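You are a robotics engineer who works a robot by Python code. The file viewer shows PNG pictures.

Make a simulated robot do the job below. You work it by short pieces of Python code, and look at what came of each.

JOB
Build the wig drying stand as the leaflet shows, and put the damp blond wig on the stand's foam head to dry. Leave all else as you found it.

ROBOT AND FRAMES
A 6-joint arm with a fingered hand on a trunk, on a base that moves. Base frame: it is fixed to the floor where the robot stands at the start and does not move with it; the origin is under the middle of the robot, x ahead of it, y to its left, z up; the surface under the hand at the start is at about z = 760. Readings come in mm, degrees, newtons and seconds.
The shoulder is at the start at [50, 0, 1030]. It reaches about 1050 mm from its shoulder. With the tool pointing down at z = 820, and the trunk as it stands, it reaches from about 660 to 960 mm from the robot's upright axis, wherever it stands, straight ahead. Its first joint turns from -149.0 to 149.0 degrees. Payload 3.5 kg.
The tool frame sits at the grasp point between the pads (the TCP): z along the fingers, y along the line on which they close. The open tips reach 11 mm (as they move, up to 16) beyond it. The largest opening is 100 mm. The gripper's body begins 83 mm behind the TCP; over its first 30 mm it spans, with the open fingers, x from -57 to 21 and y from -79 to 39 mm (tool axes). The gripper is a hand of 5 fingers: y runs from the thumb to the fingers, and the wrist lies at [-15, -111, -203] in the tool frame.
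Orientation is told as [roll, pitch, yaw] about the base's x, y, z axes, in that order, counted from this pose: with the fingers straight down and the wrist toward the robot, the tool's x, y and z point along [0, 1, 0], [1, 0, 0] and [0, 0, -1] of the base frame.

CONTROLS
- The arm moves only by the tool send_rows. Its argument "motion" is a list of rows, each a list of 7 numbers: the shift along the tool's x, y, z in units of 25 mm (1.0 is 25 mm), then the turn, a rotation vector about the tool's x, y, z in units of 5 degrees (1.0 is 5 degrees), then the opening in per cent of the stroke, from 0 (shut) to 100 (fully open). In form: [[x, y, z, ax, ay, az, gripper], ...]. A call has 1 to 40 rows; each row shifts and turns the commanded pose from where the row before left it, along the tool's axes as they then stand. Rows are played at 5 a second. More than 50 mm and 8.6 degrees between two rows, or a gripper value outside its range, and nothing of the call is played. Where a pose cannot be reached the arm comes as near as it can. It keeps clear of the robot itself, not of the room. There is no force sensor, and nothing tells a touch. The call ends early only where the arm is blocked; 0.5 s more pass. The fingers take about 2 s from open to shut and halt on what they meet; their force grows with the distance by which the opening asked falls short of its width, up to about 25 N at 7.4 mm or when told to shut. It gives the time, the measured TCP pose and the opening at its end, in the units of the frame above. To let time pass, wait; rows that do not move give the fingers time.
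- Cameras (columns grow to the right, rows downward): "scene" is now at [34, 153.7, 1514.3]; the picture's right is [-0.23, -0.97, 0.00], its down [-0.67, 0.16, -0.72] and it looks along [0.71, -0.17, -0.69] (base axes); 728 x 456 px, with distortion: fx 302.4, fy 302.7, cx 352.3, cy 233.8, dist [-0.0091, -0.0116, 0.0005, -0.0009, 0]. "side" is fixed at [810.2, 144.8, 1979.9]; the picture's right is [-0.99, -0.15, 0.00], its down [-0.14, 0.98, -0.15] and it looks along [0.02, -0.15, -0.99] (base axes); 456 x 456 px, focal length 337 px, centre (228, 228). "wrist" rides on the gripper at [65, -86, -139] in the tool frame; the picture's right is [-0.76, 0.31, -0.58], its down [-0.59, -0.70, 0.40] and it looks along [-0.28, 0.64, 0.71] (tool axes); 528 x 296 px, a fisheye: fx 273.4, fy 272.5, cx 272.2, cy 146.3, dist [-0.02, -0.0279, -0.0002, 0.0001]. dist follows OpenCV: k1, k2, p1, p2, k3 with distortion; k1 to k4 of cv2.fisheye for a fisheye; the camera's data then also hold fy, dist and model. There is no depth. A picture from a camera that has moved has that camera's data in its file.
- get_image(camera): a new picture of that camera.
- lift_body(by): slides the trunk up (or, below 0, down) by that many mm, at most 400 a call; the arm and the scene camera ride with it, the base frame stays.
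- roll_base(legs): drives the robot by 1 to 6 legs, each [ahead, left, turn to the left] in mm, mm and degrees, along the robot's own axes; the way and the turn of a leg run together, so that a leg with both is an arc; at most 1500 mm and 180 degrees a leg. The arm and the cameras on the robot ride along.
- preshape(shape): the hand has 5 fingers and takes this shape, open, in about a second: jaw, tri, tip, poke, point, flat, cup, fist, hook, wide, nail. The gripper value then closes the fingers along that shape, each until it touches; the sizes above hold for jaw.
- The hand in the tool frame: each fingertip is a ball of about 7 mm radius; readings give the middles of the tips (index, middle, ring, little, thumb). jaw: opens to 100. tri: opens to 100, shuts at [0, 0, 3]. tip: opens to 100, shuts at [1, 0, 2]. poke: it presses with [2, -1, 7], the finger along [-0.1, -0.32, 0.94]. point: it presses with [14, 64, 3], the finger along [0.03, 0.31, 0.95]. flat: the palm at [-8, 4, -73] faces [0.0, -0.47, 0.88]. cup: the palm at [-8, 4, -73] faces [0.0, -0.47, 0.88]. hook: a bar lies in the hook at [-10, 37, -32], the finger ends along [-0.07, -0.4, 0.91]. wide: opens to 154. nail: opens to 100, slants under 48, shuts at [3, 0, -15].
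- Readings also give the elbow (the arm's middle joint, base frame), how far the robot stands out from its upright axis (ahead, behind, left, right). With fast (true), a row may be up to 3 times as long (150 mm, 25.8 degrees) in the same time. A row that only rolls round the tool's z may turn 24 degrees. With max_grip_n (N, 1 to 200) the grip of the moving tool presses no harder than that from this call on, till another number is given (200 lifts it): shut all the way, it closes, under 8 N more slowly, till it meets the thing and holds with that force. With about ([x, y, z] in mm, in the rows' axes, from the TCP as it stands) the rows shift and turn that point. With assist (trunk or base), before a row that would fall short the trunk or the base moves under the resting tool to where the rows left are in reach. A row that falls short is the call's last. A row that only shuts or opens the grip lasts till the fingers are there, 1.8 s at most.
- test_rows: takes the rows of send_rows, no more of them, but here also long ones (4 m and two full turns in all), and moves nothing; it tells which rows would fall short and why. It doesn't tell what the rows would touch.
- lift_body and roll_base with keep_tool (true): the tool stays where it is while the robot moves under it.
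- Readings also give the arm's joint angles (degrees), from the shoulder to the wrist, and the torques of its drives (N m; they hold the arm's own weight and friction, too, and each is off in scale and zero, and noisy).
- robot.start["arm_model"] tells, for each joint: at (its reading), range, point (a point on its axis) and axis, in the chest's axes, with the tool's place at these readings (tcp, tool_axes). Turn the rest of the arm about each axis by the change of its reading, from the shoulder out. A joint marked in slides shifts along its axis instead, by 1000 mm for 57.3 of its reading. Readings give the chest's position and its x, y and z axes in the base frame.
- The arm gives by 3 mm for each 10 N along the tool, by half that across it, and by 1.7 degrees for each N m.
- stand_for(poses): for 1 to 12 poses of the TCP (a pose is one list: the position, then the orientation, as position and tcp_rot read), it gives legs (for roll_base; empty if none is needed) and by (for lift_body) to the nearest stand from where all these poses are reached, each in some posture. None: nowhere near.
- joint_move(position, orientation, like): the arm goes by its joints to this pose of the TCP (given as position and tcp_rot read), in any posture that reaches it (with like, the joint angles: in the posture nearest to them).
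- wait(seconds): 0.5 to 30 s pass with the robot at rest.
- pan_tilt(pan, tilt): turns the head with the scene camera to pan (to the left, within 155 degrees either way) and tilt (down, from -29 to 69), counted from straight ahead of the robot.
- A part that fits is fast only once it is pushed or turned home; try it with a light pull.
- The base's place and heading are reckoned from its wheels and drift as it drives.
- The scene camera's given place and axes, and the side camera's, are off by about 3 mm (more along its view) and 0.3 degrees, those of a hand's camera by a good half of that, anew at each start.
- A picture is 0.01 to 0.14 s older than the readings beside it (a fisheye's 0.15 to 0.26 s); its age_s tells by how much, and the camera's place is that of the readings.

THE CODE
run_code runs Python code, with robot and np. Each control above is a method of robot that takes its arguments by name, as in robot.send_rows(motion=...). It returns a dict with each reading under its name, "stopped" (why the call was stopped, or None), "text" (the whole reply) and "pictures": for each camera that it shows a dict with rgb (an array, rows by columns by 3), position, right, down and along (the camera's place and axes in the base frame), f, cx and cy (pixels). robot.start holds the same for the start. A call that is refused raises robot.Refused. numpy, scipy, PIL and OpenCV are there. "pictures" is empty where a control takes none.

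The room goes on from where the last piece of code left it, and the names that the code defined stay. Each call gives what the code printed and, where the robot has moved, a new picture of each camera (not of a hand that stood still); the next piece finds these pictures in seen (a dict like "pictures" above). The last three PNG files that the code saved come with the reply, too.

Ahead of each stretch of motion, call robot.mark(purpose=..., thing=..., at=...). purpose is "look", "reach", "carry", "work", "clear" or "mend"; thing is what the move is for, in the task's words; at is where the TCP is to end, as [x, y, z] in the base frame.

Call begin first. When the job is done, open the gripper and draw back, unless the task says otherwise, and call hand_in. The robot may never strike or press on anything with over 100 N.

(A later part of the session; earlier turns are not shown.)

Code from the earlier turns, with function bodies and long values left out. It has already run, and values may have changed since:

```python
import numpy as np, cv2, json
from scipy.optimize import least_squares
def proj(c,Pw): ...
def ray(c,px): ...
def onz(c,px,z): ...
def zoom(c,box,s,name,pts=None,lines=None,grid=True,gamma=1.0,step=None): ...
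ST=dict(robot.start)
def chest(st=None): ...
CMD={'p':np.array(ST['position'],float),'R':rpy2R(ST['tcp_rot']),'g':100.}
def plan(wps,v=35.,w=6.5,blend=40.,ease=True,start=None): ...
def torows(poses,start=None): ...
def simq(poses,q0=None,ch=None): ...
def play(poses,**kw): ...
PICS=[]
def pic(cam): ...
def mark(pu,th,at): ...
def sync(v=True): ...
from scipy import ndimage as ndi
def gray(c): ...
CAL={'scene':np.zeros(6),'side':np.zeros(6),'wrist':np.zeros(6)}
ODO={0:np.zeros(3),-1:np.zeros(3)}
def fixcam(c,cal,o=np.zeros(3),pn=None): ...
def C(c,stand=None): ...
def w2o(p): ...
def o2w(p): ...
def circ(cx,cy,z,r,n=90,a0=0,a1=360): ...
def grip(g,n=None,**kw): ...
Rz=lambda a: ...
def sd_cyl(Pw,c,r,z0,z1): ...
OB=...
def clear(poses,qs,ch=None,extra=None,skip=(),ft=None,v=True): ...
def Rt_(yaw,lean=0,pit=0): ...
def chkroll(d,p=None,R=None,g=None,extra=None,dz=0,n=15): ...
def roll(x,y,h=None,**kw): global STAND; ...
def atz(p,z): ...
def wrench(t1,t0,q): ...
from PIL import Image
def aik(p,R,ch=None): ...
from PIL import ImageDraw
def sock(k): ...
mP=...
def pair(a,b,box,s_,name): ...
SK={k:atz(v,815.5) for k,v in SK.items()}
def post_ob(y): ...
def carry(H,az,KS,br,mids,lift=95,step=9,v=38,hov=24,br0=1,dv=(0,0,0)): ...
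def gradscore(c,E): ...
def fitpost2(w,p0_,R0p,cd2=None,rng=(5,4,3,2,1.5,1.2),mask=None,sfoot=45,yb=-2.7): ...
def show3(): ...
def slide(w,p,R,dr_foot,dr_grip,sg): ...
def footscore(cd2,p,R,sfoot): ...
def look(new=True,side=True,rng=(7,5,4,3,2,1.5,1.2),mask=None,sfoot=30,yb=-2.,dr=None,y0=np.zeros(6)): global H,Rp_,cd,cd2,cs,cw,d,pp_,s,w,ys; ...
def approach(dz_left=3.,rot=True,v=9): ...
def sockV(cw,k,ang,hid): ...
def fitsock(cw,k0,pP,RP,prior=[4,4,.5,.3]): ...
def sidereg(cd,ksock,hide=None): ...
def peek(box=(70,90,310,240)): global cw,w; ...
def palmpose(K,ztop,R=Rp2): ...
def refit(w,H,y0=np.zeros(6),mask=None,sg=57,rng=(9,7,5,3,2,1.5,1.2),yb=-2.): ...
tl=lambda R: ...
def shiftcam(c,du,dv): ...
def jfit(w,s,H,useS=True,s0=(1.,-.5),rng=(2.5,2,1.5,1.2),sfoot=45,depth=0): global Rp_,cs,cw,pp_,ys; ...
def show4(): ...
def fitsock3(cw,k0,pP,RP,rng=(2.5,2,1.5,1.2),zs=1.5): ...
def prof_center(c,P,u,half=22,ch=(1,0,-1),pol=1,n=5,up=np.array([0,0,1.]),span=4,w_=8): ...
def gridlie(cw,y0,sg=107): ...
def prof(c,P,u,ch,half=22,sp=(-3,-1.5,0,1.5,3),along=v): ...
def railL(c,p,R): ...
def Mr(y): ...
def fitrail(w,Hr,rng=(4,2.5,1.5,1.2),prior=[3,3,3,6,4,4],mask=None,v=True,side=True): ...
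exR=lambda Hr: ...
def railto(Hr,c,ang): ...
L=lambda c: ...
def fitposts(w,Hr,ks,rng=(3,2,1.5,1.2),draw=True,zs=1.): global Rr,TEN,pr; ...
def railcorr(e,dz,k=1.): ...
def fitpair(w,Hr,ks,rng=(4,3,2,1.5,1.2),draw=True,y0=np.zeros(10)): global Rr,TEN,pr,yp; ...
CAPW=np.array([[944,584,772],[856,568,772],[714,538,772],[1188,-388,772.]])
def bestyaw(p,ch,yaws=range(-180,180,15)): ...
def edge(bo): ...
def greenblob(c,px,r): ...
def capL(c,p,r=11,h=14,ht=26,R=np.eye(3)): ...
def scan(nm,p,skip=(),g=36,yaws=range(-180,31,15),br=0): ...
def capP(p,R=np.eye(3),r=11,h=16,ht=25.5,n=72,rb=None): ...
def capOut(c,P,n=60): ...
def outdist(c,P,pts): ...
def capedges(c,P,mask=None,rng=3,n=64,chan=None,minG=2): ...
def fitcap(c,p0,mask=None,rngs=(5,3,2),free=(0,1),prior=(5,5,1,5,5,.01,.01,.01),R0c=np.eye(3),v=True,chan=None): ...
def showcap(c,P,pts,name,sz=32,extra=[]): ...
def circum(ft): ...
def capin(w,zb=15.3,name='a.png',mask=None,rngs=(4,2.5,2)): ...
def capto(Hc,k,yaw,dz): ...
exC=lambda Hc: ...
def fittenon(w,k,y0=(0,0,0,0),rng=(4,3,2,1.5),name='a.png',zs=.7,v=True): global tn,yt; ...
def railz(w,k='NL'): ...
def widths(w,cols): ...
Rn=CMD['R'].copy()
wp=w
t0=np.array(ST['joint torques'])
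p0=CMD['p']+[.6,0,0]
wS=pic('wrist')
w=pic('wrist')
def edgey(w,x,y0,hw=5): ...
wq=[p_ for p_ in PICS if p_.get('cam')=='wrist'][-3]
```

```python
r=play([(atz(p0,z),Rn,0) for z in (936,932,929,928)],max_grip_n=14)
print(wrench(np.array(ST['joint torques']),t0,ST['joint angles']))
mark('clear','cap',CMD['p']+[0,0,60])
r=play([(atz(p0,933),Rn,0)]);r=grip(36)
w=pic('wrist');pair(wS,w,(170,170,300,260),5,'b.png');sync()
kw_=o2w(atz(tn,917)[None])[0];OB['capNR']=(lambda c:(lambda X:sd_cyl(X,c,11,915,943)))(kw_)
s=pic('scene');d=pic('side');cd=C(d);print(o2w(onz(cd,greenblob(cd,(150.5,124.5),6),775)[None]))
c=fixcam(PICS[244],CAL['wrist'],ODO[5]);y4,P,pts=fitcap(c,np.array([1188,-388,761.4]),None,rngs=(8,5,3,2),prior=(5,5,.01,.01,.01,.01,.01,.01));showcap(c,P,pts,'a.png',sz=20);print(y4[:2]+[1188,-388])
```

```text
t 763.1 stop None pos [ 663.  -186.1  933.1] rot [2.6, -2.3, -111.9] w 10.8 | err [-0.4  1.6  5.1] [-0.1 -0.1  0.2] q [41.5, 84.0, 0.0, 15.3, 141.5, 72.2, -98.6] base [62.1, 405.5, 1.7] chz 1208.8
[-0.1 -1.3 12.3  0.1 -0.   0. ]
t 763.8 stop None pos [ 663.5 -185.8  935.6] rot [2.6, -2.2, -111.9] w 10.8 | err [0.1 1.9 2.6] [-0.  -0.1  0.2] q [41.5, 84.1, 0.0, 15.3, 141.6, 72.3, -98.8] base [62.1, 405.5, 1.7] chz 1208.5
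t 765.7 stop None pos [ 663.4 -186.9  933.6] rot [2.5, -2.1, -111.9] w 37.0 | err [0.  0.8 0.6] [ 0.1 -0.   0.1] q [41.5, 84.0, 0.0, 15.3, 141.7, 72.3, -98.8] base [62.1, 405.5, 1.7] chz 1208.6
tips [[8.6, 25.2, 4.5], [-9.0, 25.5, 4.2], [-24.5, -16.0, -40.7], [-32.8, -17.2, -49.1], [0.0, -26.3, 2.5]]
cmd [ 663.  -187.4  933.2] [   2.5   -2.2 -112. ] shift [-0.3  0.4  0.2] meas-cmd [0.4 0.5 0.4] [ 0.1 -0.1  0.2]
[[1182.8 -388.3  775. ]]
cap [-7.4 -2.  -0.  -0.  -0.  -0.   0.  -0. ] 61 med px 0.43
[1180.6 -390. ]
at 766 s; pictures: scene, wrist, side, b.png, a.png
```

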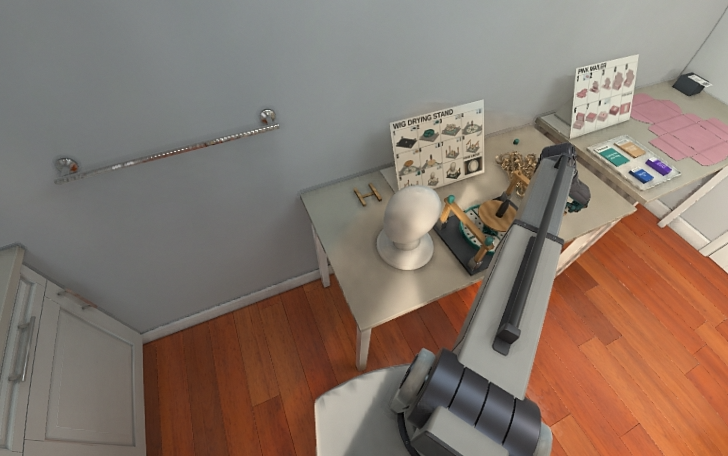

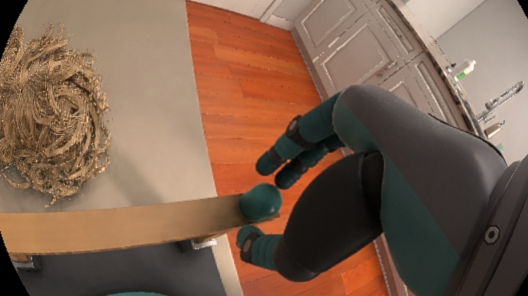

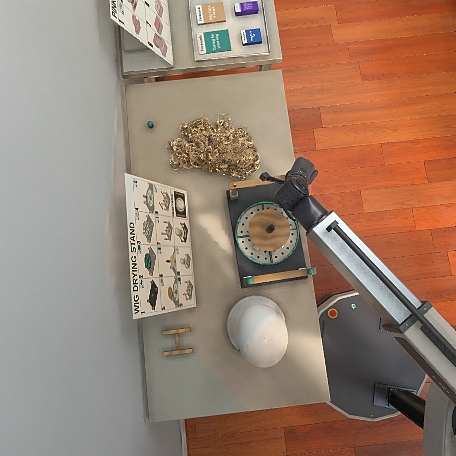

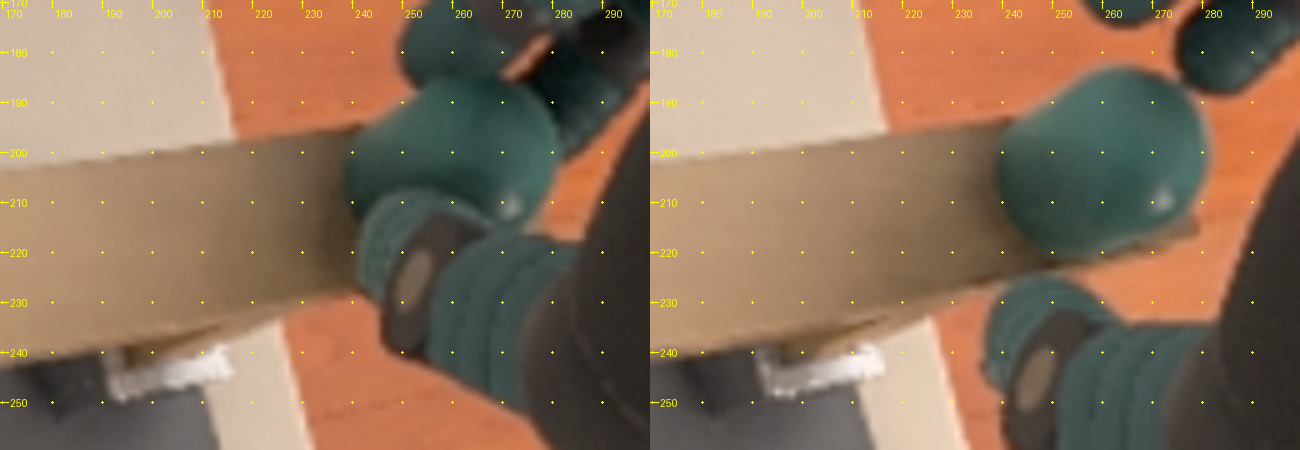

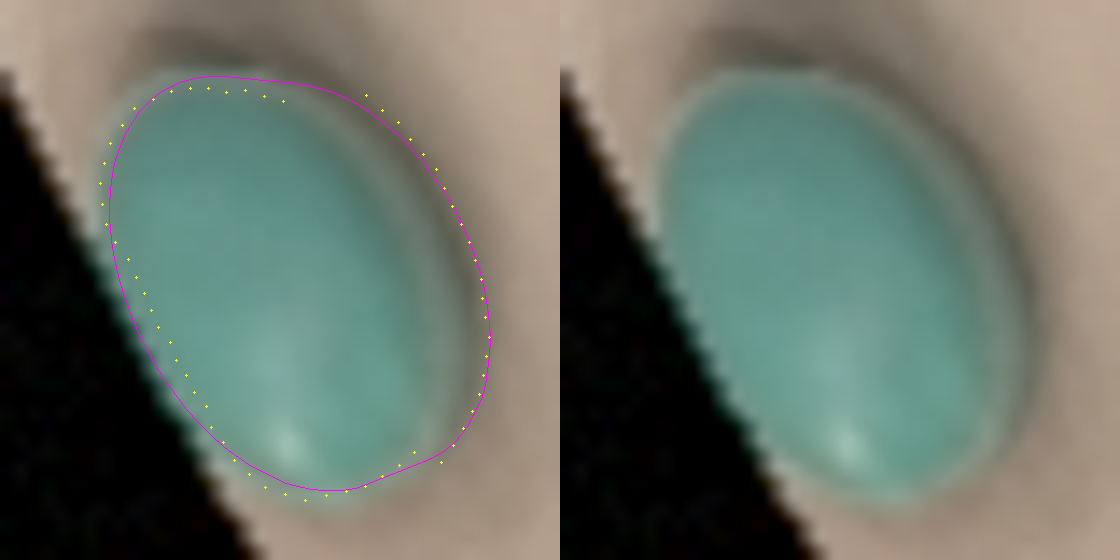

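```python
CAPW[3,:2]=[1182,-389];OB['cap4']=(lambda c:(lambda X:sd_cyl(X,c,11,760,787)))(CAPW[3].copy())
def rect(c,centre,dist=None,sz=700,half=170,name=None,lines=None,gamma=.8,up=np.array([0,0,1.])):
    """upright pinhole view looking at centre; scale in mm at the centre's distance"""
    o=np.array(c['position']);a=centre-o;D=np.linalg.norm(a);a/=D;r_=np.cross(a,up);r_/=np.linalg.norm(r_);dn=np.cross(a,r_)
    xs=np.linspace(-half,half,sz);X,Y=np.meshgrid(xs,xs);P=centre+X[...,None]*r_+Y[...,None]*dn
    q=proj(c,P.reshape(-1,3)).reshape(sz,sz,2).astype(np.float32);im=cv2.remap(c['rgb'],q[...,0],q[...,1],cv2.INTER_CUBIC)
    im=Image.fromarray((255*(im/255.)**gamma).astype(np.uint8));dr_=ImageDraw.Draw(im)
    def T(Pw):
        l=Pw-o;k=D/(l@a);return np.c_[((l@r_)*k+half)/(2*half)*sz,((l@dn)*k+half)/(2*half)*sz]
    for L in lines or []:dr_.line([tuple(p) for p in T(L)],fill=(255,0,255))
    if name:im.save(name)
    return im
HC=np.array([687,288,761.4])
Ls=[HC+circ(0,0,z_,r_,60) for z_,r_ in ((0,100),(20,97),(50,45),(75,45),(100,45))]+[np.array([HC,HC+[0,0,264]])]
views=[(233,4),(241,4),(258,6),(259,6),(257,6),(245,5)]
im=Image.new('RGB',(1500,1000))
for i,(k,st) in enumerate(views):
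    c=fixcam(PICS[k],CAL[PICS[k]['cam']],ODO[st]);print(k,c['position']);im.paste(rect(c,HC+[0,0,120],sz=500,lines=Ls),((i%3)*500,(i//3)*500))
im.save('a.png')
```

```text
233 [435.2 -42.  928.8]
241 [440.1 -49.9 857.5]
258 [732.4 573.  909. ]
259 [ 101.9  566.  1680.4]
257 [ 728.3  570.7 1224. ]
245 [ 304.2 -363.2 1682.6]
at 766 s; pictures: a.png
```

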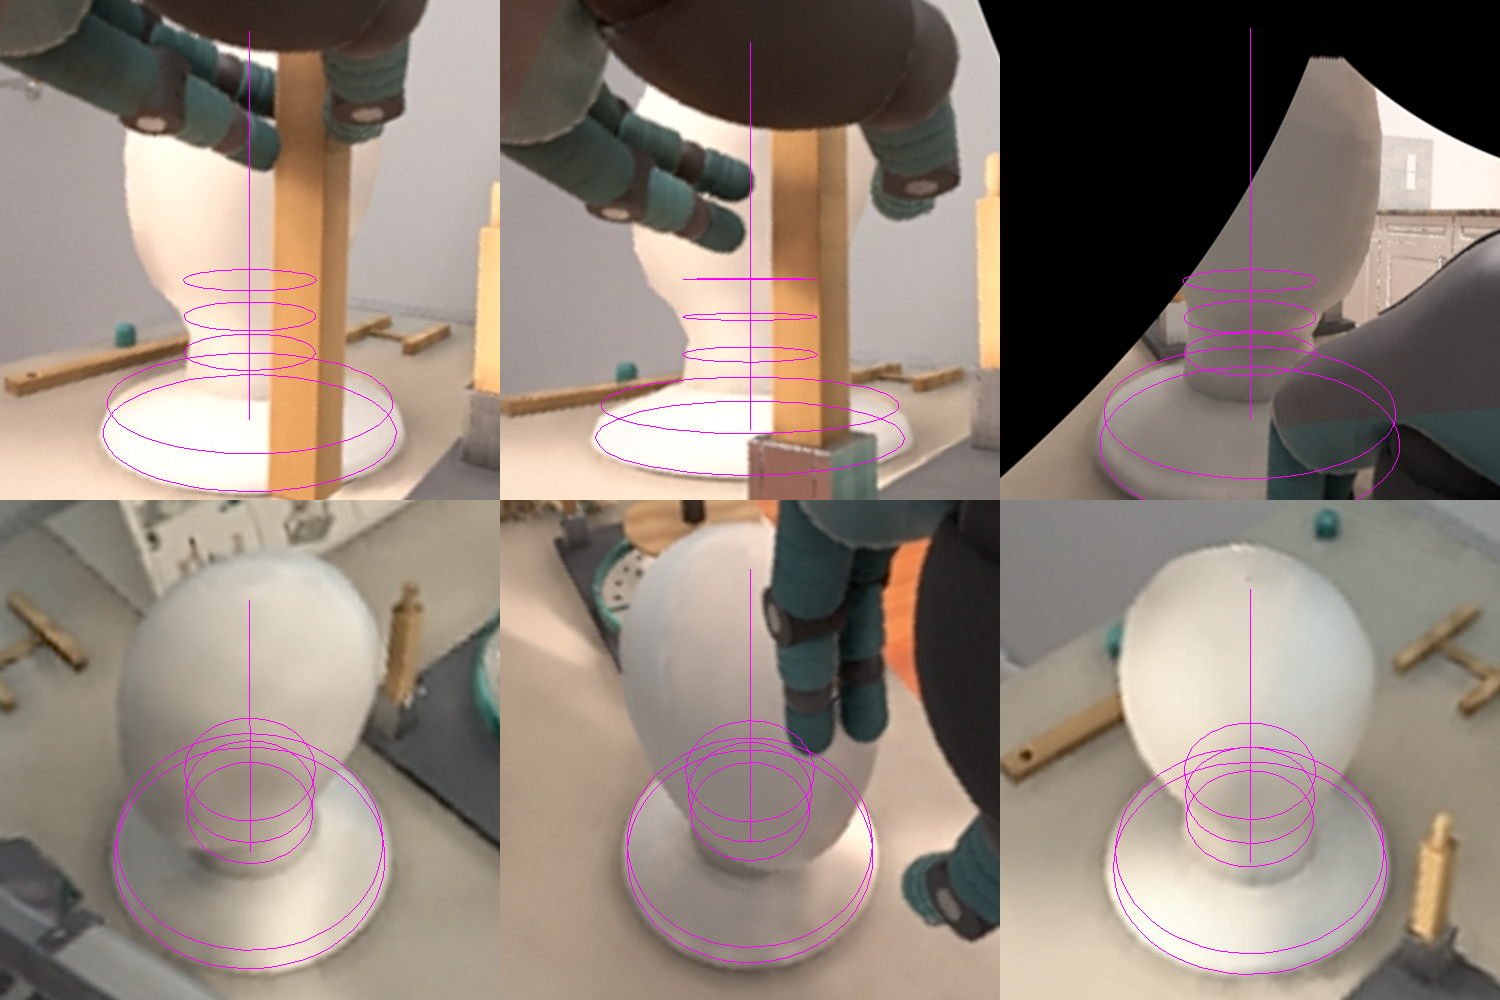

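```python
def standof(p_):
    t=p_['st']['time_s'];return 6 if t>680 else 5 if t>657 else 4 if t>TS4 else None
print([(i,round(p_['st']['time_s']),np.round(p_['st']['robot x, y, heading']).tolist()) for i,p_ in enumerate(PICS) if i==0 or np.abs(np.array(p_['st']['robot x, y, heading'])-PICS[i-1]['st']['robot x, y, heading']).max()>5]);print(ODO)
BS={}
cand=[]
for i,p_ in enumerate(PICS):
    if p_['cam']!='wrist':continue
    c=fixcam(p_,CAL['wrist']);dv_=HC+[0,0,70]-c['position'];D=np.linalg.norm(dv_);q=proj(c,[HC+[0,0,70]])[0]
    el=np.degrees(np.arcsin(-dv_[2]/D))
    if dv_@c['along']>0.3*D and 30<q[0]<500 and 20<q[1]<280 and el<32 and not mP[int(q[1]),int(q[0])]:cand.append((i,round(D),round(el),round(np.degrees(np.arctan2(-dv_[1],-dv_[0]))),q.round().tolist()))
print(cand)
```

```text
[(0, 4, [-2.0, -1.0, -0.0]), (4, 16, [164.0, -427.0, 0.0]), (49, 144, [-6.0, 8.0, 1.0]), (80, 306, [97.0, 523.0, 1.0]), (185, 570, [186.0, -571.0, 0.0]), (244, 658, [303.0, -569.0, 1.0]), (255, 682, [62.0, 406.0, 2.0])]
{0: array([0., 0., 0.]), -1: array([0., 0., 0.]), 1: array([ 2.7, -2.4, -0.2]), 2: array([ 2.8, -9.7, -0.6]), 3: array([ -4. , -15. ,  -1.1]), 4: array([  1.6, -11.7,  -1.8]), 5: array([  2.3, -13.4,  -2. ]), 6: array([ -6.3, -29.1,  -2.5])}
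[(49, 437, 26, 139, [303.0, 35.0]), (51, 386, 17, 135, [371.0, 43.0]), (52, 377, 25, 137, [337.0, 61.0]), (75, 438, 20, -80, [439.0, 252.0]), (76, 435, 20, -80, [440.0, 252.0]), (77, 437, 20, -80, [438.0, 250.0]), (78, 435, 20, -80, [440.0, 251.0]), (120, 273, 24, 24, [421.0, 240.0]), (140, 367, 22, 57, [490.0, 168.0]), (143, 374, 26, 58, [473.0, 178.0]), (144, 291, 22, -105, [199.0, 35.0]), (147, 281, 17, -105, [211.0, 37.0]), (150, 283, 17, -105, [220.0, 36.0]), (153, 282, 16, -105, [227.0, 37.0]), (156, 280, 13, -105, [240.0, 45.0]), (157, 276, 9, -105, [256.0, 51.0]), (159, 275, 7, -105, [265.0, 54.0]), (160, 276, 10, -105, [255.0, 50.0]), (161, 275, 7, -106, [264.0, 54.0]), (233, 424, 13, -128, [187.0, 153.0]), (236, 422, 10, -126, [193.0, 151.0]), (239, 419, 7, -126, [203.0, 158.0]), (240, 417, 4, -126, [219.0, 165.0]), (241, 417, 4, -126, [219.0, 166.0]), (258, 326, 14, 85, [377.0, 36.0]), (260, 324, 14, 85, [376.0, 36.0]), (266, 386, 12, 81, [376.0, 23.0]), (267, 387, 12, 80, [377.0, 23.0]), (268, 398, 20, 80, [348.0, 44.0]), (279, 459, 10, 68, [462.0, 150.0]), (280, 472, 17, 68, [433.0, 162.0])]
at 766 s; pictures: none, as the robot has not moved
```

```python
def camW(i):
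    st=0 if i<4 else 1 if i<49 else 2 if i<80 else 3 if i<185 else 4 if i<244 else 5 if i<255 else 6
    return fixcam(PICS[i],CAL[PICS[i]['cam']],ODO[st])
im=Image.new('RGB',(1500,1000))
for i,k in enumerate((159,144,279,280,268,51)):
    c=camW(k);im.paste(rect(c,HC+[0,0,100],sz=500,half=150,lines=Ls[:1]+Ls[2:],gamma=.7),((i%3)*500,(i//3)*500))
im.save('a.png')
im=Image.new('RGB',(1500,1000))
for i,k in enumerate((75,120,140,236,49,266)):
    c=camW(k);im.paste(rect(c,HC+[0,0,100],sz=500,half=150,lines=Ls[:1]+Ls[2:],gamma=.9),((i%3)*500,(i//3)*500))
im.save('b.png')
```

```text
at 766 s; pictures: a.png, b.png
```

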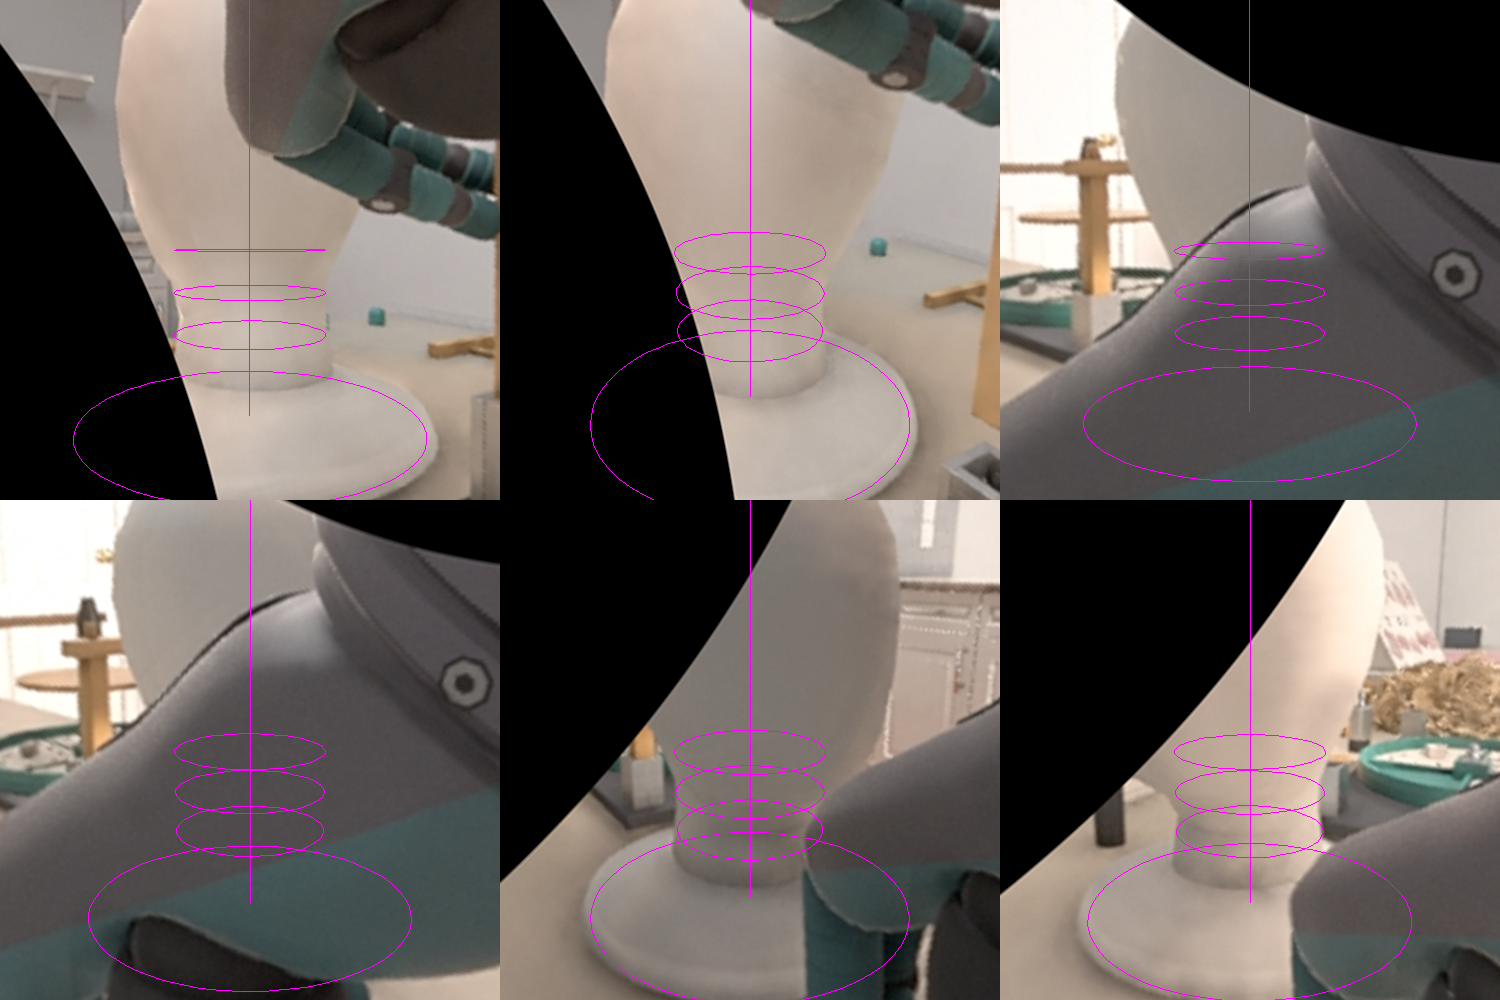

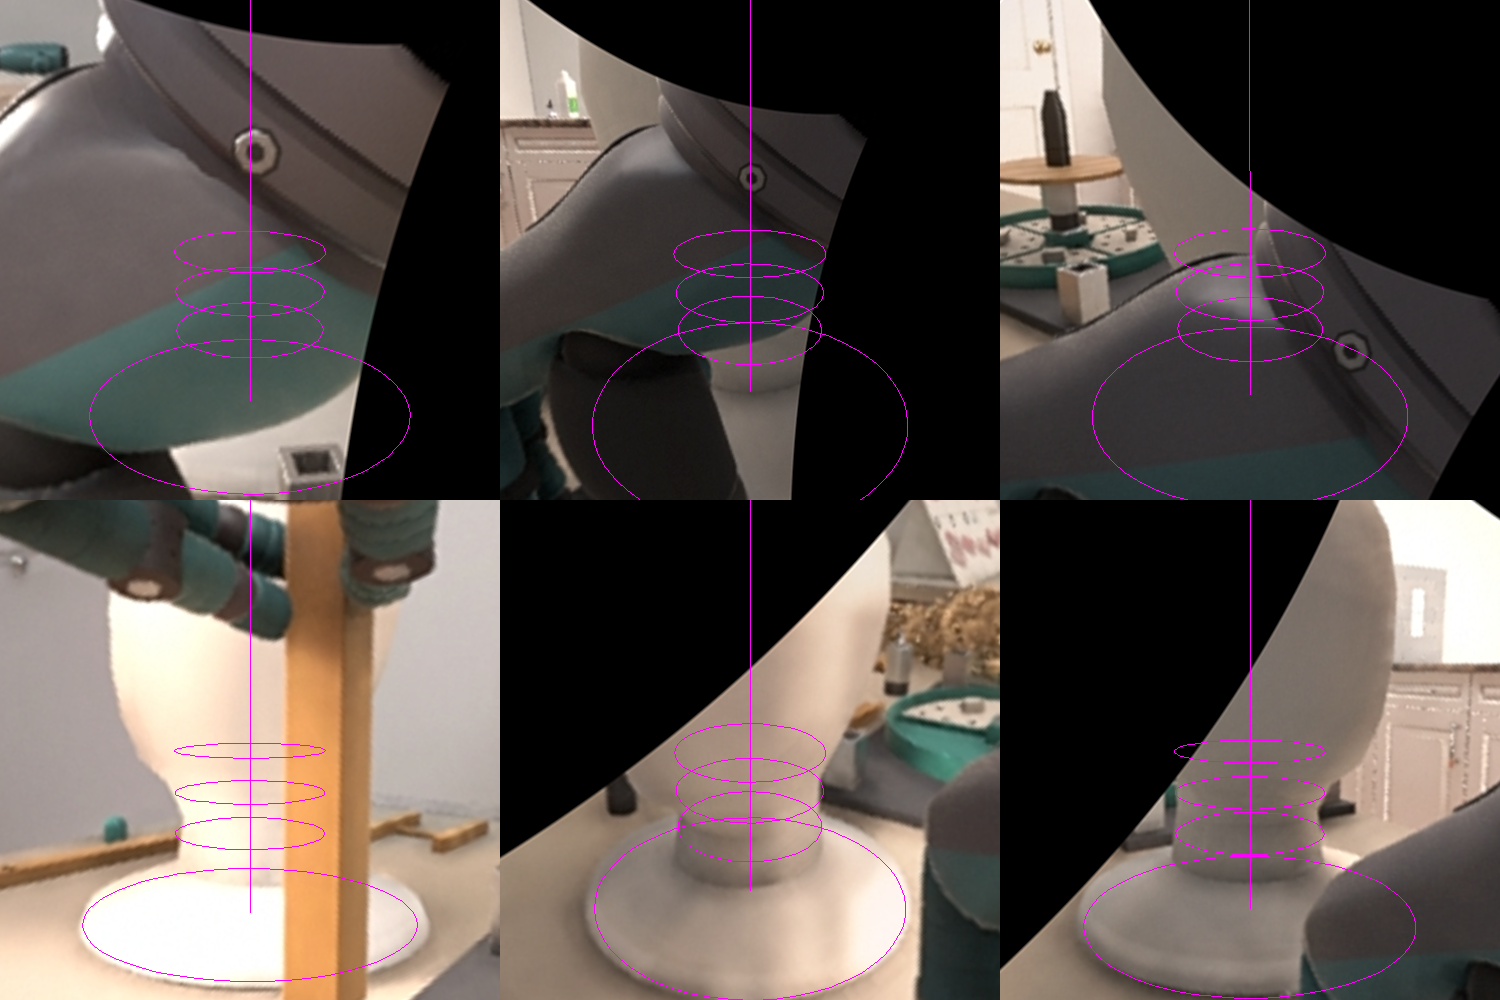

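```python
SIL={(159,100,150):[(125,20),(117,90),(118,130),(128,180),(150,230),(172,272),(180,305),(181,322),(358,205),(340,235),(328,260),(326,300),(329,330),(332,365)],
(144,100,150):[(115,10),(106,60),(105,95),(402,100),(392,150),(370,210),(345,255),(328,290),(326,320)],
(279,100,150):[(130,15),(117,70),(115,100),(125,150),(150,200),(170,235)],
(280,100,150):[(125,10),(113,70),(115,110),(130,170),(150,210)],
(268,100,150):[(375,10),(395,60),(398,110),(393,170),(383,220),(365,255),(152,232),(170,275)],
(51,100,150):[(380,35),(382,85),(370,130),(350,185),(330,230),(321,265),(320,300),(142,278),(165,300),(177,315)],
(236,100,150):[(110,100),(110,150),(115,200),(130,240),(150,268),(168,280),(180,305),(181,330),(395,120),(378,180)],
(49,100,150):[(388,45),(388,100),(372,160),(345,220),(322,265),(318,300),(125,280),(140,305)],
(266,100,150):[(375,20),(392,80),(395,130),(390,190),(380,235),(355,268),(330,285),(320,305),(320,320),(178,300),(177,320),(172,350),(322,350)],
(140,100,150):[(105,40),(105,100),(125,160),(150,220),(172,262)],
(259,120,170):[(265,50),(330,65),(370,110),(380,170),(365,240),(335,290),(118,200),(130,130),(175,75),(125,270),(150,330)],
(245,120,170):[(240,45),(300,60),(350,105),(375,170),(365,230),(330,290),(120,165),(130,115),(170,70),(135,230),(170,295)],
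(257,120,170):[(235,22),(180,45),(135,95),(120,160),(135,230),(165,295),(210,345),(375,230),(360,300),(315,355)]}
RAYS=[]
for (k,zc,half),pts in SIL.items():
    c=camW(k);o=np.array(c['position']);cen=HC+[0,0,zc];a=cen-o;a/=np.linalg.norm(a);r_=np.cross(a,[0,0,1.]);r_/=np.linalg.norm(r_);dn=np.cross(a,r_)
    for x,y in pts:
        P=cen+(x/500*2-1)*half*r_+(y/500*2-1)*half*dn;dd=(P-o)/np.linalg.norm(P-o);RAYS.append(np.r_[P,dd])
cd=camW(256)
for px in [(263,305),(275,310),(284,322),(287,337),(284,353),(275,364),(262,366),(249,360),(241,347),(239,333),(242,319),(251,309)]:
    o,dd=ray(cd,px);RAYS.append(np.r_[o+dd*(o[2]-935)/-dd[2],dd])
RAYS=np.array(RAYS)
from scipy.interpolate import PchipInterpolator as PI
ZK=np.array([25,45,62,80,95,110,135,165,195,225,250])
def headf(x,X):
    L=(X-(HC+[x[0],x[1],0]))@Rz(x[2]);n=len(ZK);top=x[3];z=np.r_[ZK,top]
    f=lambda v,e:np.sqrt(np.clip(PI(z,np.r_[v**2,e])(np.clip(L[:,2],25,top)),1,None))
    fr,bk,b=f(x[4:4+n],0),f(x[4+n:4+2*n],0),f(x[4+2*n:4+3*n],0);s_=(fr-bk)/2;a=(fr+bk)/2
    rho=np.hypot((L[:,0]-s_)/a,L[:,1]/b);d=(rho-1)*np.hypot(L[:,0]-s_,L[:,1])/np.maximum(rho,1e-6)
    return np.where(L[:,2]>top,np.hypot(np.maximum(d,0),L[:,2]-top),d)
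ts=np.arange(-110,110.1,2.5);XR=(RAYS[:,None,:3]+ts[None,:,None]*RAYS[:,None,3:]).reshape(-1,3)
x0=np.r_[0,0,110,266,[46,45,43,50,72,85,95,98,92,75,45],[46,45,43,44,47,55,70,82,84,70,42],[46,45,43,44,50,58,70,76,74,60,36]]
def res(x):
    dd=headf(x,XR);dd[XR[:,2]<HC[2]+28]=99;n=len(ZK)
    return np.r_[dd.reshape(len(RAYS),-1).min(1)/1.5,(x-x0)/np.r_[3,3,20,6,[1.5,2,3]+[10]*8,[1.5,2,3]+[10]*8,[1.5,2,3]+[10]*8]]
rr=least_squares(res,x0,loss='soft_l1');xh=rr.x;n=len(ZK);print(xh[:4],np.median(np.abs(rr.fun[:len(RAYS)]))*1.5,np.abs(rr.fun[:len(RAYS)]).max()*1.5)
print(np.c_[ZK,xh[4:4+n],xh[4+n:4+2*n],xh[4+2*n:]].round().T)
def headL(x,p=None,R=None,zs=(30,45,62,80,95,110,135,165,195,225,250)):
    n=len(ZK);z=np.r_[ZK,x[3]];f=lambda v,zz:np.sqrt(PI(z,np.r_[v**2,0])(zz));t=np.linspace(0,2*np.pi,50);out=[]
    p=HC+[x[0],x[1],0] if p is None else p;R=Rz(x[2]) if R is None else R
    for zz in zs:
        fr,bk,b=f(x[4:4+n],zz),f(x[4+n:4+2*n],zz),f(x[4+2*n:],zz);out.append(p+np.c_[(fr-bk)/2+(fr+bk)/2*np.cos(t),b*np.sin(t),np.full(50,zz)]@R.T)
    return out+[p+circ(0,0,z_,r_,60)@R.T for z_,r_ in((0,103),(13,102))]
im=Image.new('RGB',(1500,1000))
for i,k in enumerate((159,236,266,49,259,256)):
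    im.paste(rect(camW(k),HC+[0,0,120],sz=500,half=170,lines=headL(xh),gamma=.8),((i%3)*500,(i//3)*500))
im.save('a.png')
```

```text
[  1.1  -2.5 103.  270.9] 1.5557300869053896 29.351916876993293
[[ 25.  45.  62.  80.  95. 110. 135. 165. 195. 225. 250.]
 [ 46.  44.  47.  53.  79.  92.  95.  97.  94.  77.  65.]
 [ 46.  46.  43.  47.  43.  57.  70.  79.  93.  73.  62.]
 [ 45.  46.  42.  44.  51.  52.  66.  71.  71.  70.  54.]]
at 766 s; pictures: a.png
```

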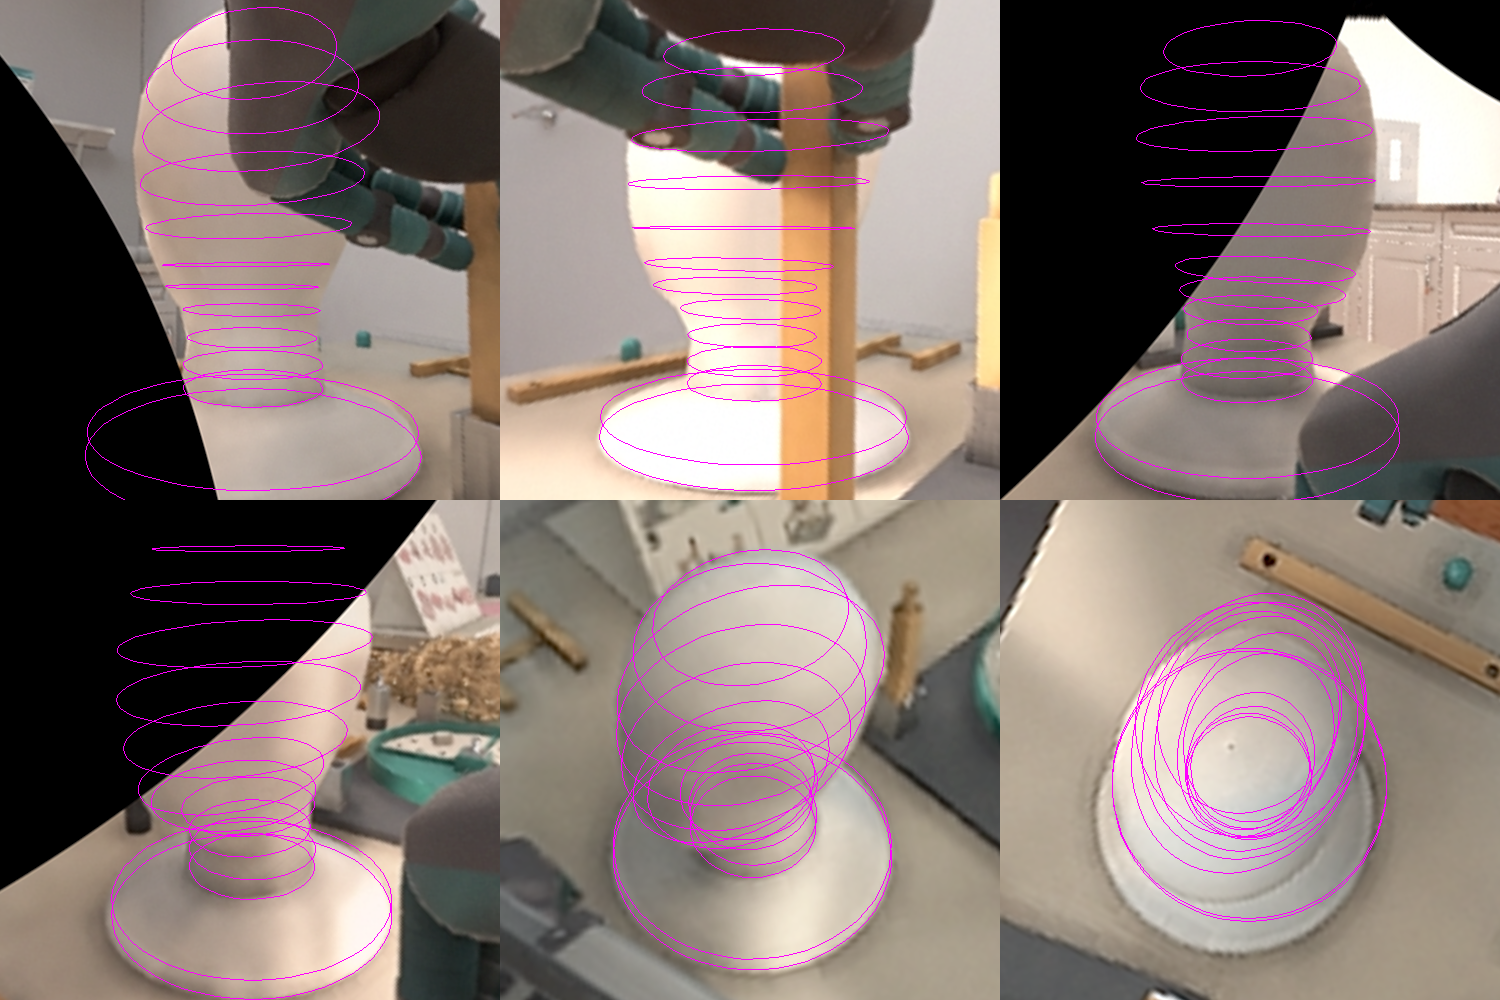

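```python
cd=fixcam(PICS[256],CAL['side']);RAYS=RAYS[:-12]
zoom(cd,(220,288,300,375),10,'b.png',lines=headL(xh,zs=(165,195)))
g=gray(cd);ex=[]
for px in [(263,305.5),(275,309),(284,321),(287.3,337),(284.5,353),(275,364),(262,366.3),(249,360),(241,347),(239,333),(242,319),(251,309)]:
    o,dd=ray(cd,px);ex.append(np.r_[o+dd*(o[2]-935)/-dd[2],dd])
RAYS=np.vstack([RAYS,ex]);XR=(RAYS[:,None,:3]+ts[None,:,None]*RAYS[:,None,3:]).reshape(-1,3)
def res2(x):
    n=len(ZK);sm=[]
    for j in range(3):
        v_=x[4+j*n:4+(j+1)*n];sl=np.diff(v_)/np.diff(ZK);sm.append(np.diff(sl)[(4 if j==0 else 2):]/.25)
    return np.r_[res(x),np.concatenate(sm)]
rr=least_squares(res2,x0,loss='soft_l1');xh=rr.x;print(xh[:4],np.median(np.abs(rr.fun[:len(RAYS)]))*1.5,np.abs(rr.fun[:len(RAYS)]).max()*1.5)
print(np.c_[ZK,xh[4:4+n],xh[4+n:4+2*n],xh[4+2*n:]].round().T)
im=Image.new('RGB',(1500,1000))
for i,k in enumerate((159,236,266,49,259,256)):
    im.paste(rect(camW(k) if k!=256 else cd,HC+[0,0,120],sz=500,half=170,lines=headL(xh),gamma=.8),((i%3)*500,(i//3)*500))
im.save('a.png')
```

```text
[  1.1  -2.2 104.1 278.3] 1.3454384732152938 9.410218918074234
[[ 25.  45.  62.  80.  95. 110. 135. 165. 195. 225. 250.]
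 [ 46.  44.  45.  52.  86.  90.  95.  95.  91.  85.  63.]
 [ 46.  46.  43.  47.  50.  57.  69.  79.  82.  80.  59.]
 [ 45.  46.  42.  44.  46.  52.  65.  72.  74.  70.  55.]]
at 766 s; pictures: b.png, a.png
```

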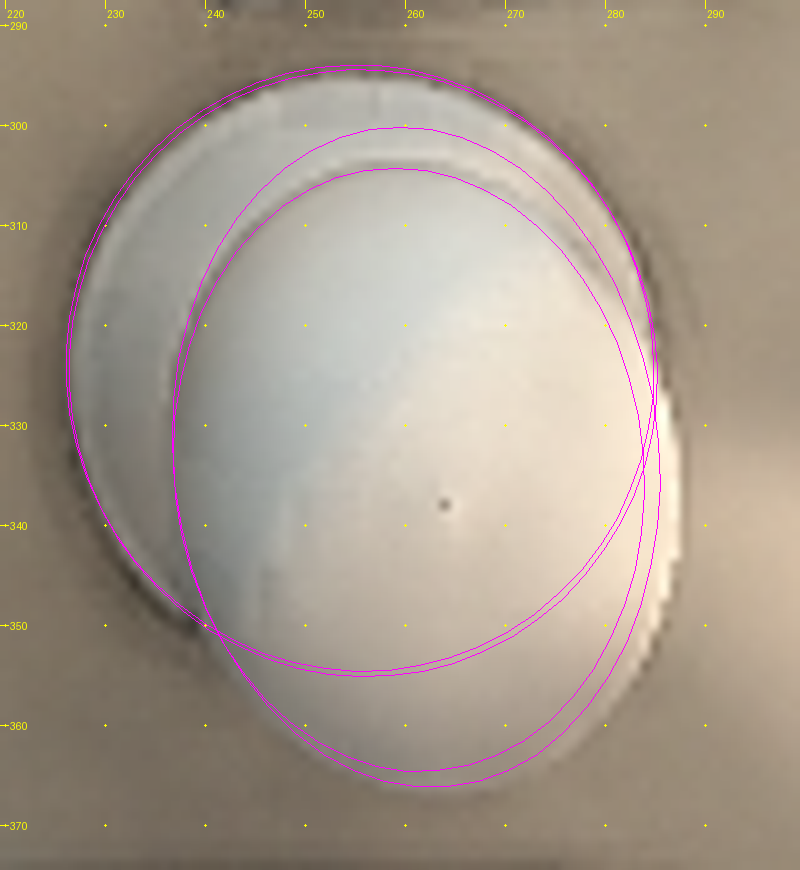

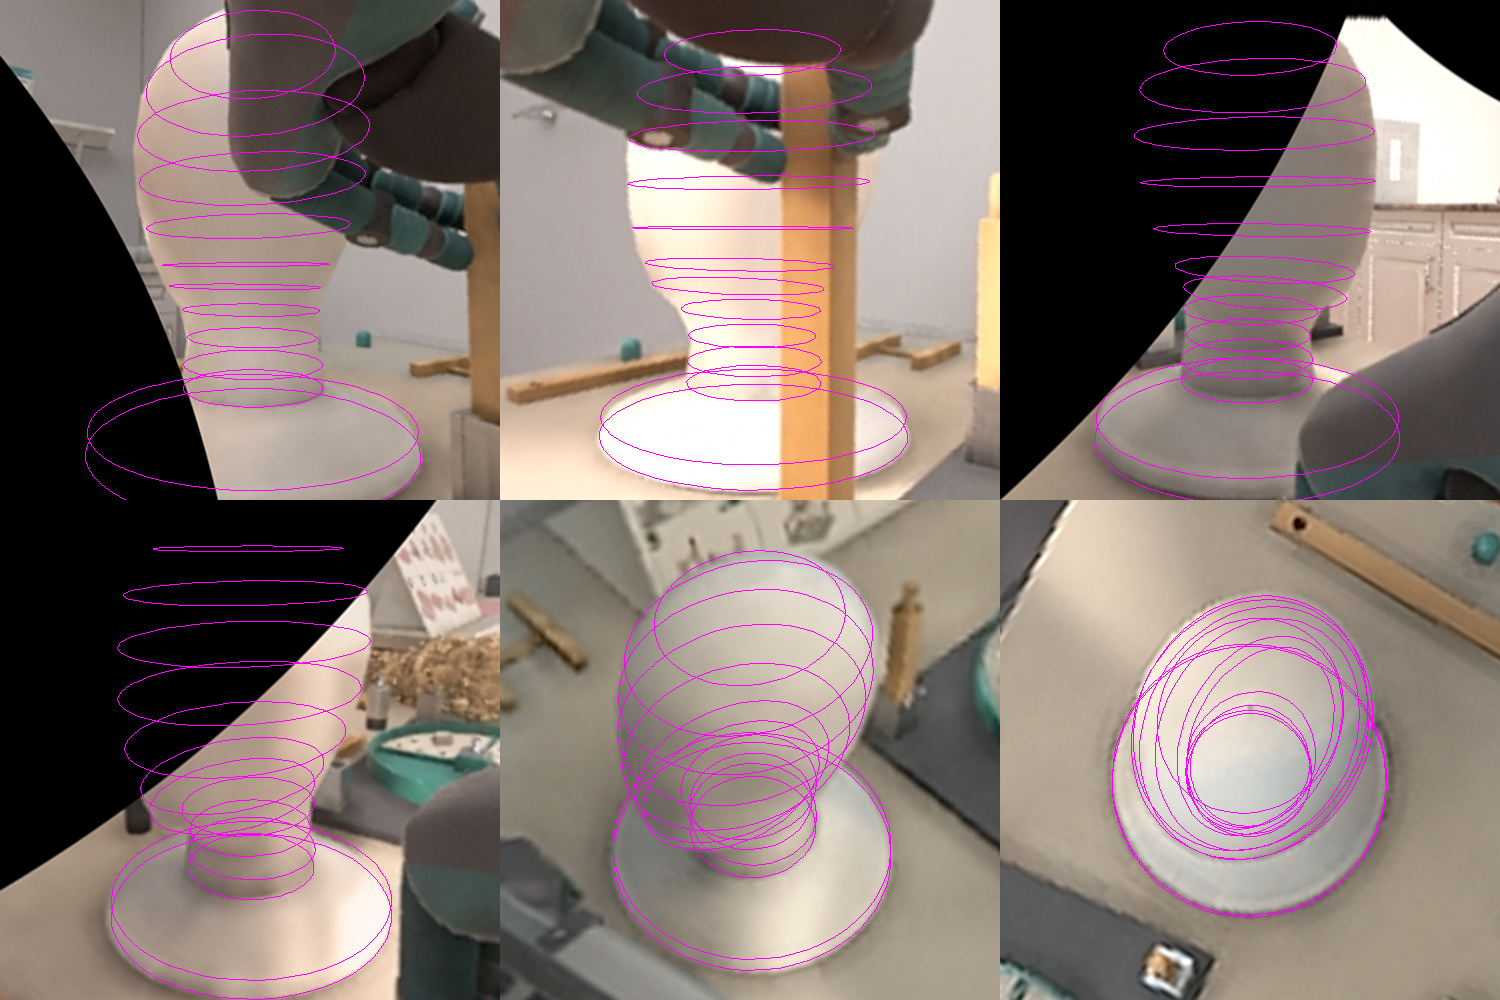

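```python
bx,by,bh=ST['robot x, y, heading'];c0,Rc0=chest()
BW=np.array([292,-380,0.]);Bo=w2o(BW);dB=Bo[:2]-[bx,by];print(Bo,dB,edge(Bo))
p0,R0_=CMD['p'].copy(),CMD['R'].copy();prel=np.array([735,-20,1025.]);Rrel=Rt_(-92)
ps=plan([(p0+[0,0,50],R0_,36),(prel,Rrel,36)],v=44,w=6,blend=45);qs,e=simq(ps);b=clear(ps,qs);print(e.max(),np.round(qs[-1]),len(ps))
print(robot.test_rows(motion=torows(ps))['text'][:60]);chkroll(dB,prel,Rrel,36,n=30)
ch=(c0+[dB[0],dB[1],0],Rc0);print(o2w((prel+[dB[0],dB[1],0])[None]))
for nm,p,yws in (('c4',w2o(atz(CAPW[3],778)),(-60,-50,-40,-30)),('FR',atz(sock('FR'),935),(-85,-70,-55,-40))):
    for y_ in yws:
        q,m=aik(p,Rt_(y_),ch)[0];print(nm,y_,np.round(q),round(m),{k:v_[0] for k,v_ in clear([(p,Rt_(y_),30)],[q],ch=ch,v=False).items() if v_[0]<60})
```

```text
[ 313.9 -368.     0. ] [ 251.8 -773.5] 335.4933169319417
clear {'postNR': (20, 0, 11), 'railR': (25, 0, 11), 'capNR': (6, 0, 11)}
7.033172166241799e-13 [  29.   92.    0.   12.  146.   76. -112.] 7
every row is in reach
fingertips at the last pose, as now be
roll clear {}
[[ 945.8 -834.3 1025. ]]
c4 -60 [ -7.  74.   0.  19. 141.  64. -97.] 1 {'wall': 49, 'table': 6, 'cap4': 4}
c4 -50 [  -6.   73.    0.   18.  143.   58. -106.] 10 {'table': 6, 'cap4': 4}
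c4 -40 [  -5.   73.    0.   17.  146.   51. -116.] 17 {'table': 6, 'cap4': 4}
c4 -30 [  -4.   73.    0.   17.  150.   45. -128.] 14 {'table': 6, 'cap4': 4}
FR -85 [-37.  83.   0.   6. 149. 103. -58.] 12 {'postFR': 6, 'railR': 13}
FR -70 [-37.  83.   0.   4. 145.  95. -70.] 19 {'postFR': 7, 'railR': 14}
FR -55 [-38.  82.   0.   2. 143.  86. -82.] 21 {'postFR': 6, 'railR': 13}
FR -40 [-37.  82.   0.   1. 143.  77. -94.] 8 {'postFR': 5, 'railR': 12}
at 766 s; pictures: scene, wrist, side
```

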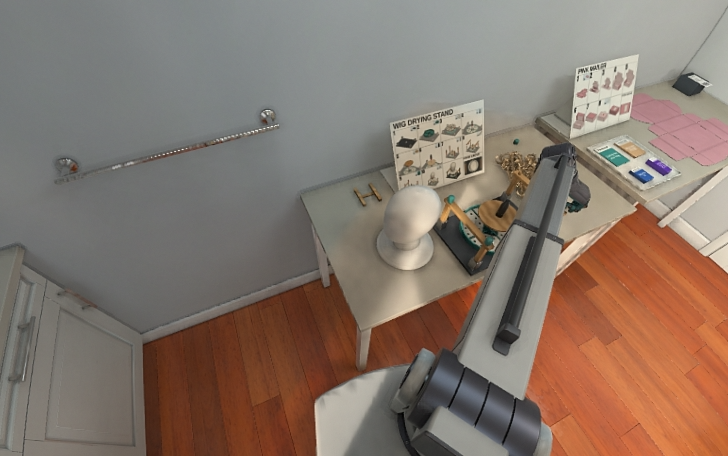

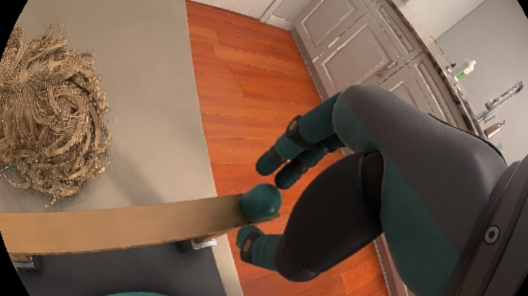

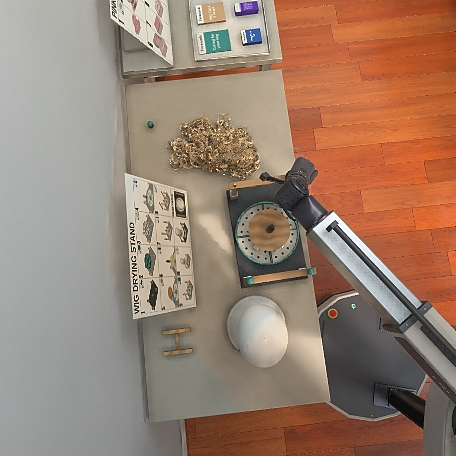

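```python
prel=np.array([775,115,1030.]);Rrel=Rt_(-84)
ps=plan([(p0+[0,0,55],R0_,36),(p0*.7+prel*.3+[0,0,65],Rt_(-103),36),(prel,Rrel,36)],v=46,w=6,blend=45);qs,e=simq(ps);b=clear(ps,qs)
tx=robot.test_rows(motion=torows(ps))['text'][:60];print(tx);chkroll(dB,prel,Rrel,36,n=30)
if 'every row' in tx and b.get('head',[99])[0]>25 and b.get('spike',[99])[0]>30:
    mark('clear','cap',prel);r=play(ps)
    mark('reach','cap',w2o(atz(CAPW[3],778)))
    r=roll(bx+dB[0]*.99,by+dB[1]*.99)
    robot.pan_tilt(pan=22,tilt=54)
    s=pic('scene');d=pic('side');w=pic('wrist');cs=C(s)
    P=np.array([atz(sock(k),938) for k in SK]);q=proj(cs,P);print(q)
    zoom(cs,(q[:,0].min()-30,q[:,1].min()-30,q[:,0].max()+30,q[:,1].max()+50),6,'a.png',pts=P,grid=True)
```

```text
clear {'postNR': (21, 0, 11), 'railR': (26, 0, 11), 'capNR': (7, 0, 11)}
every row is in reach
fingertips at the last pose, as now be
roll clear {}
t 768.7 stop None pos [ 774.7  113.9 1029.4] rot [0.1, -0.1, -84.0] w 37.3 | err [-0.3 -1.1 -0.6] [-0.1 -0.1  0. ] q [18.0, 92.0, 0.0, 10.3, 145.3, 78.6, -109.2] base [62.1, 405.5, 1.7] chz 1208.6
t 773.2 stop None pos [1035.4 -660.2 1029.5] rot [0.0, -0.1, -82.9] w 37.3 | err [0. 0. 0.] [0. 0. 0.] q [18.0, 92.0, 0.0, 10.3, 145.3, 78.5, -109.2] base [319.7, -382.0, 2.9] chz 1208.6
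cmd [1034.6 -660.6 1029.8] [ -0.1  -0.  -82.9] shift [-0.8 -0.4  0.3] meas-cmd [ 0.8  0.4 -0.3] [-0.  -0.1 -0. ]
[[303.4 238. ]
 [407.3 246.7]
 [289.4 297. ]
 [407.8 308. ]]
at 775 s; pictures: scene, wrist, side, a.png
```

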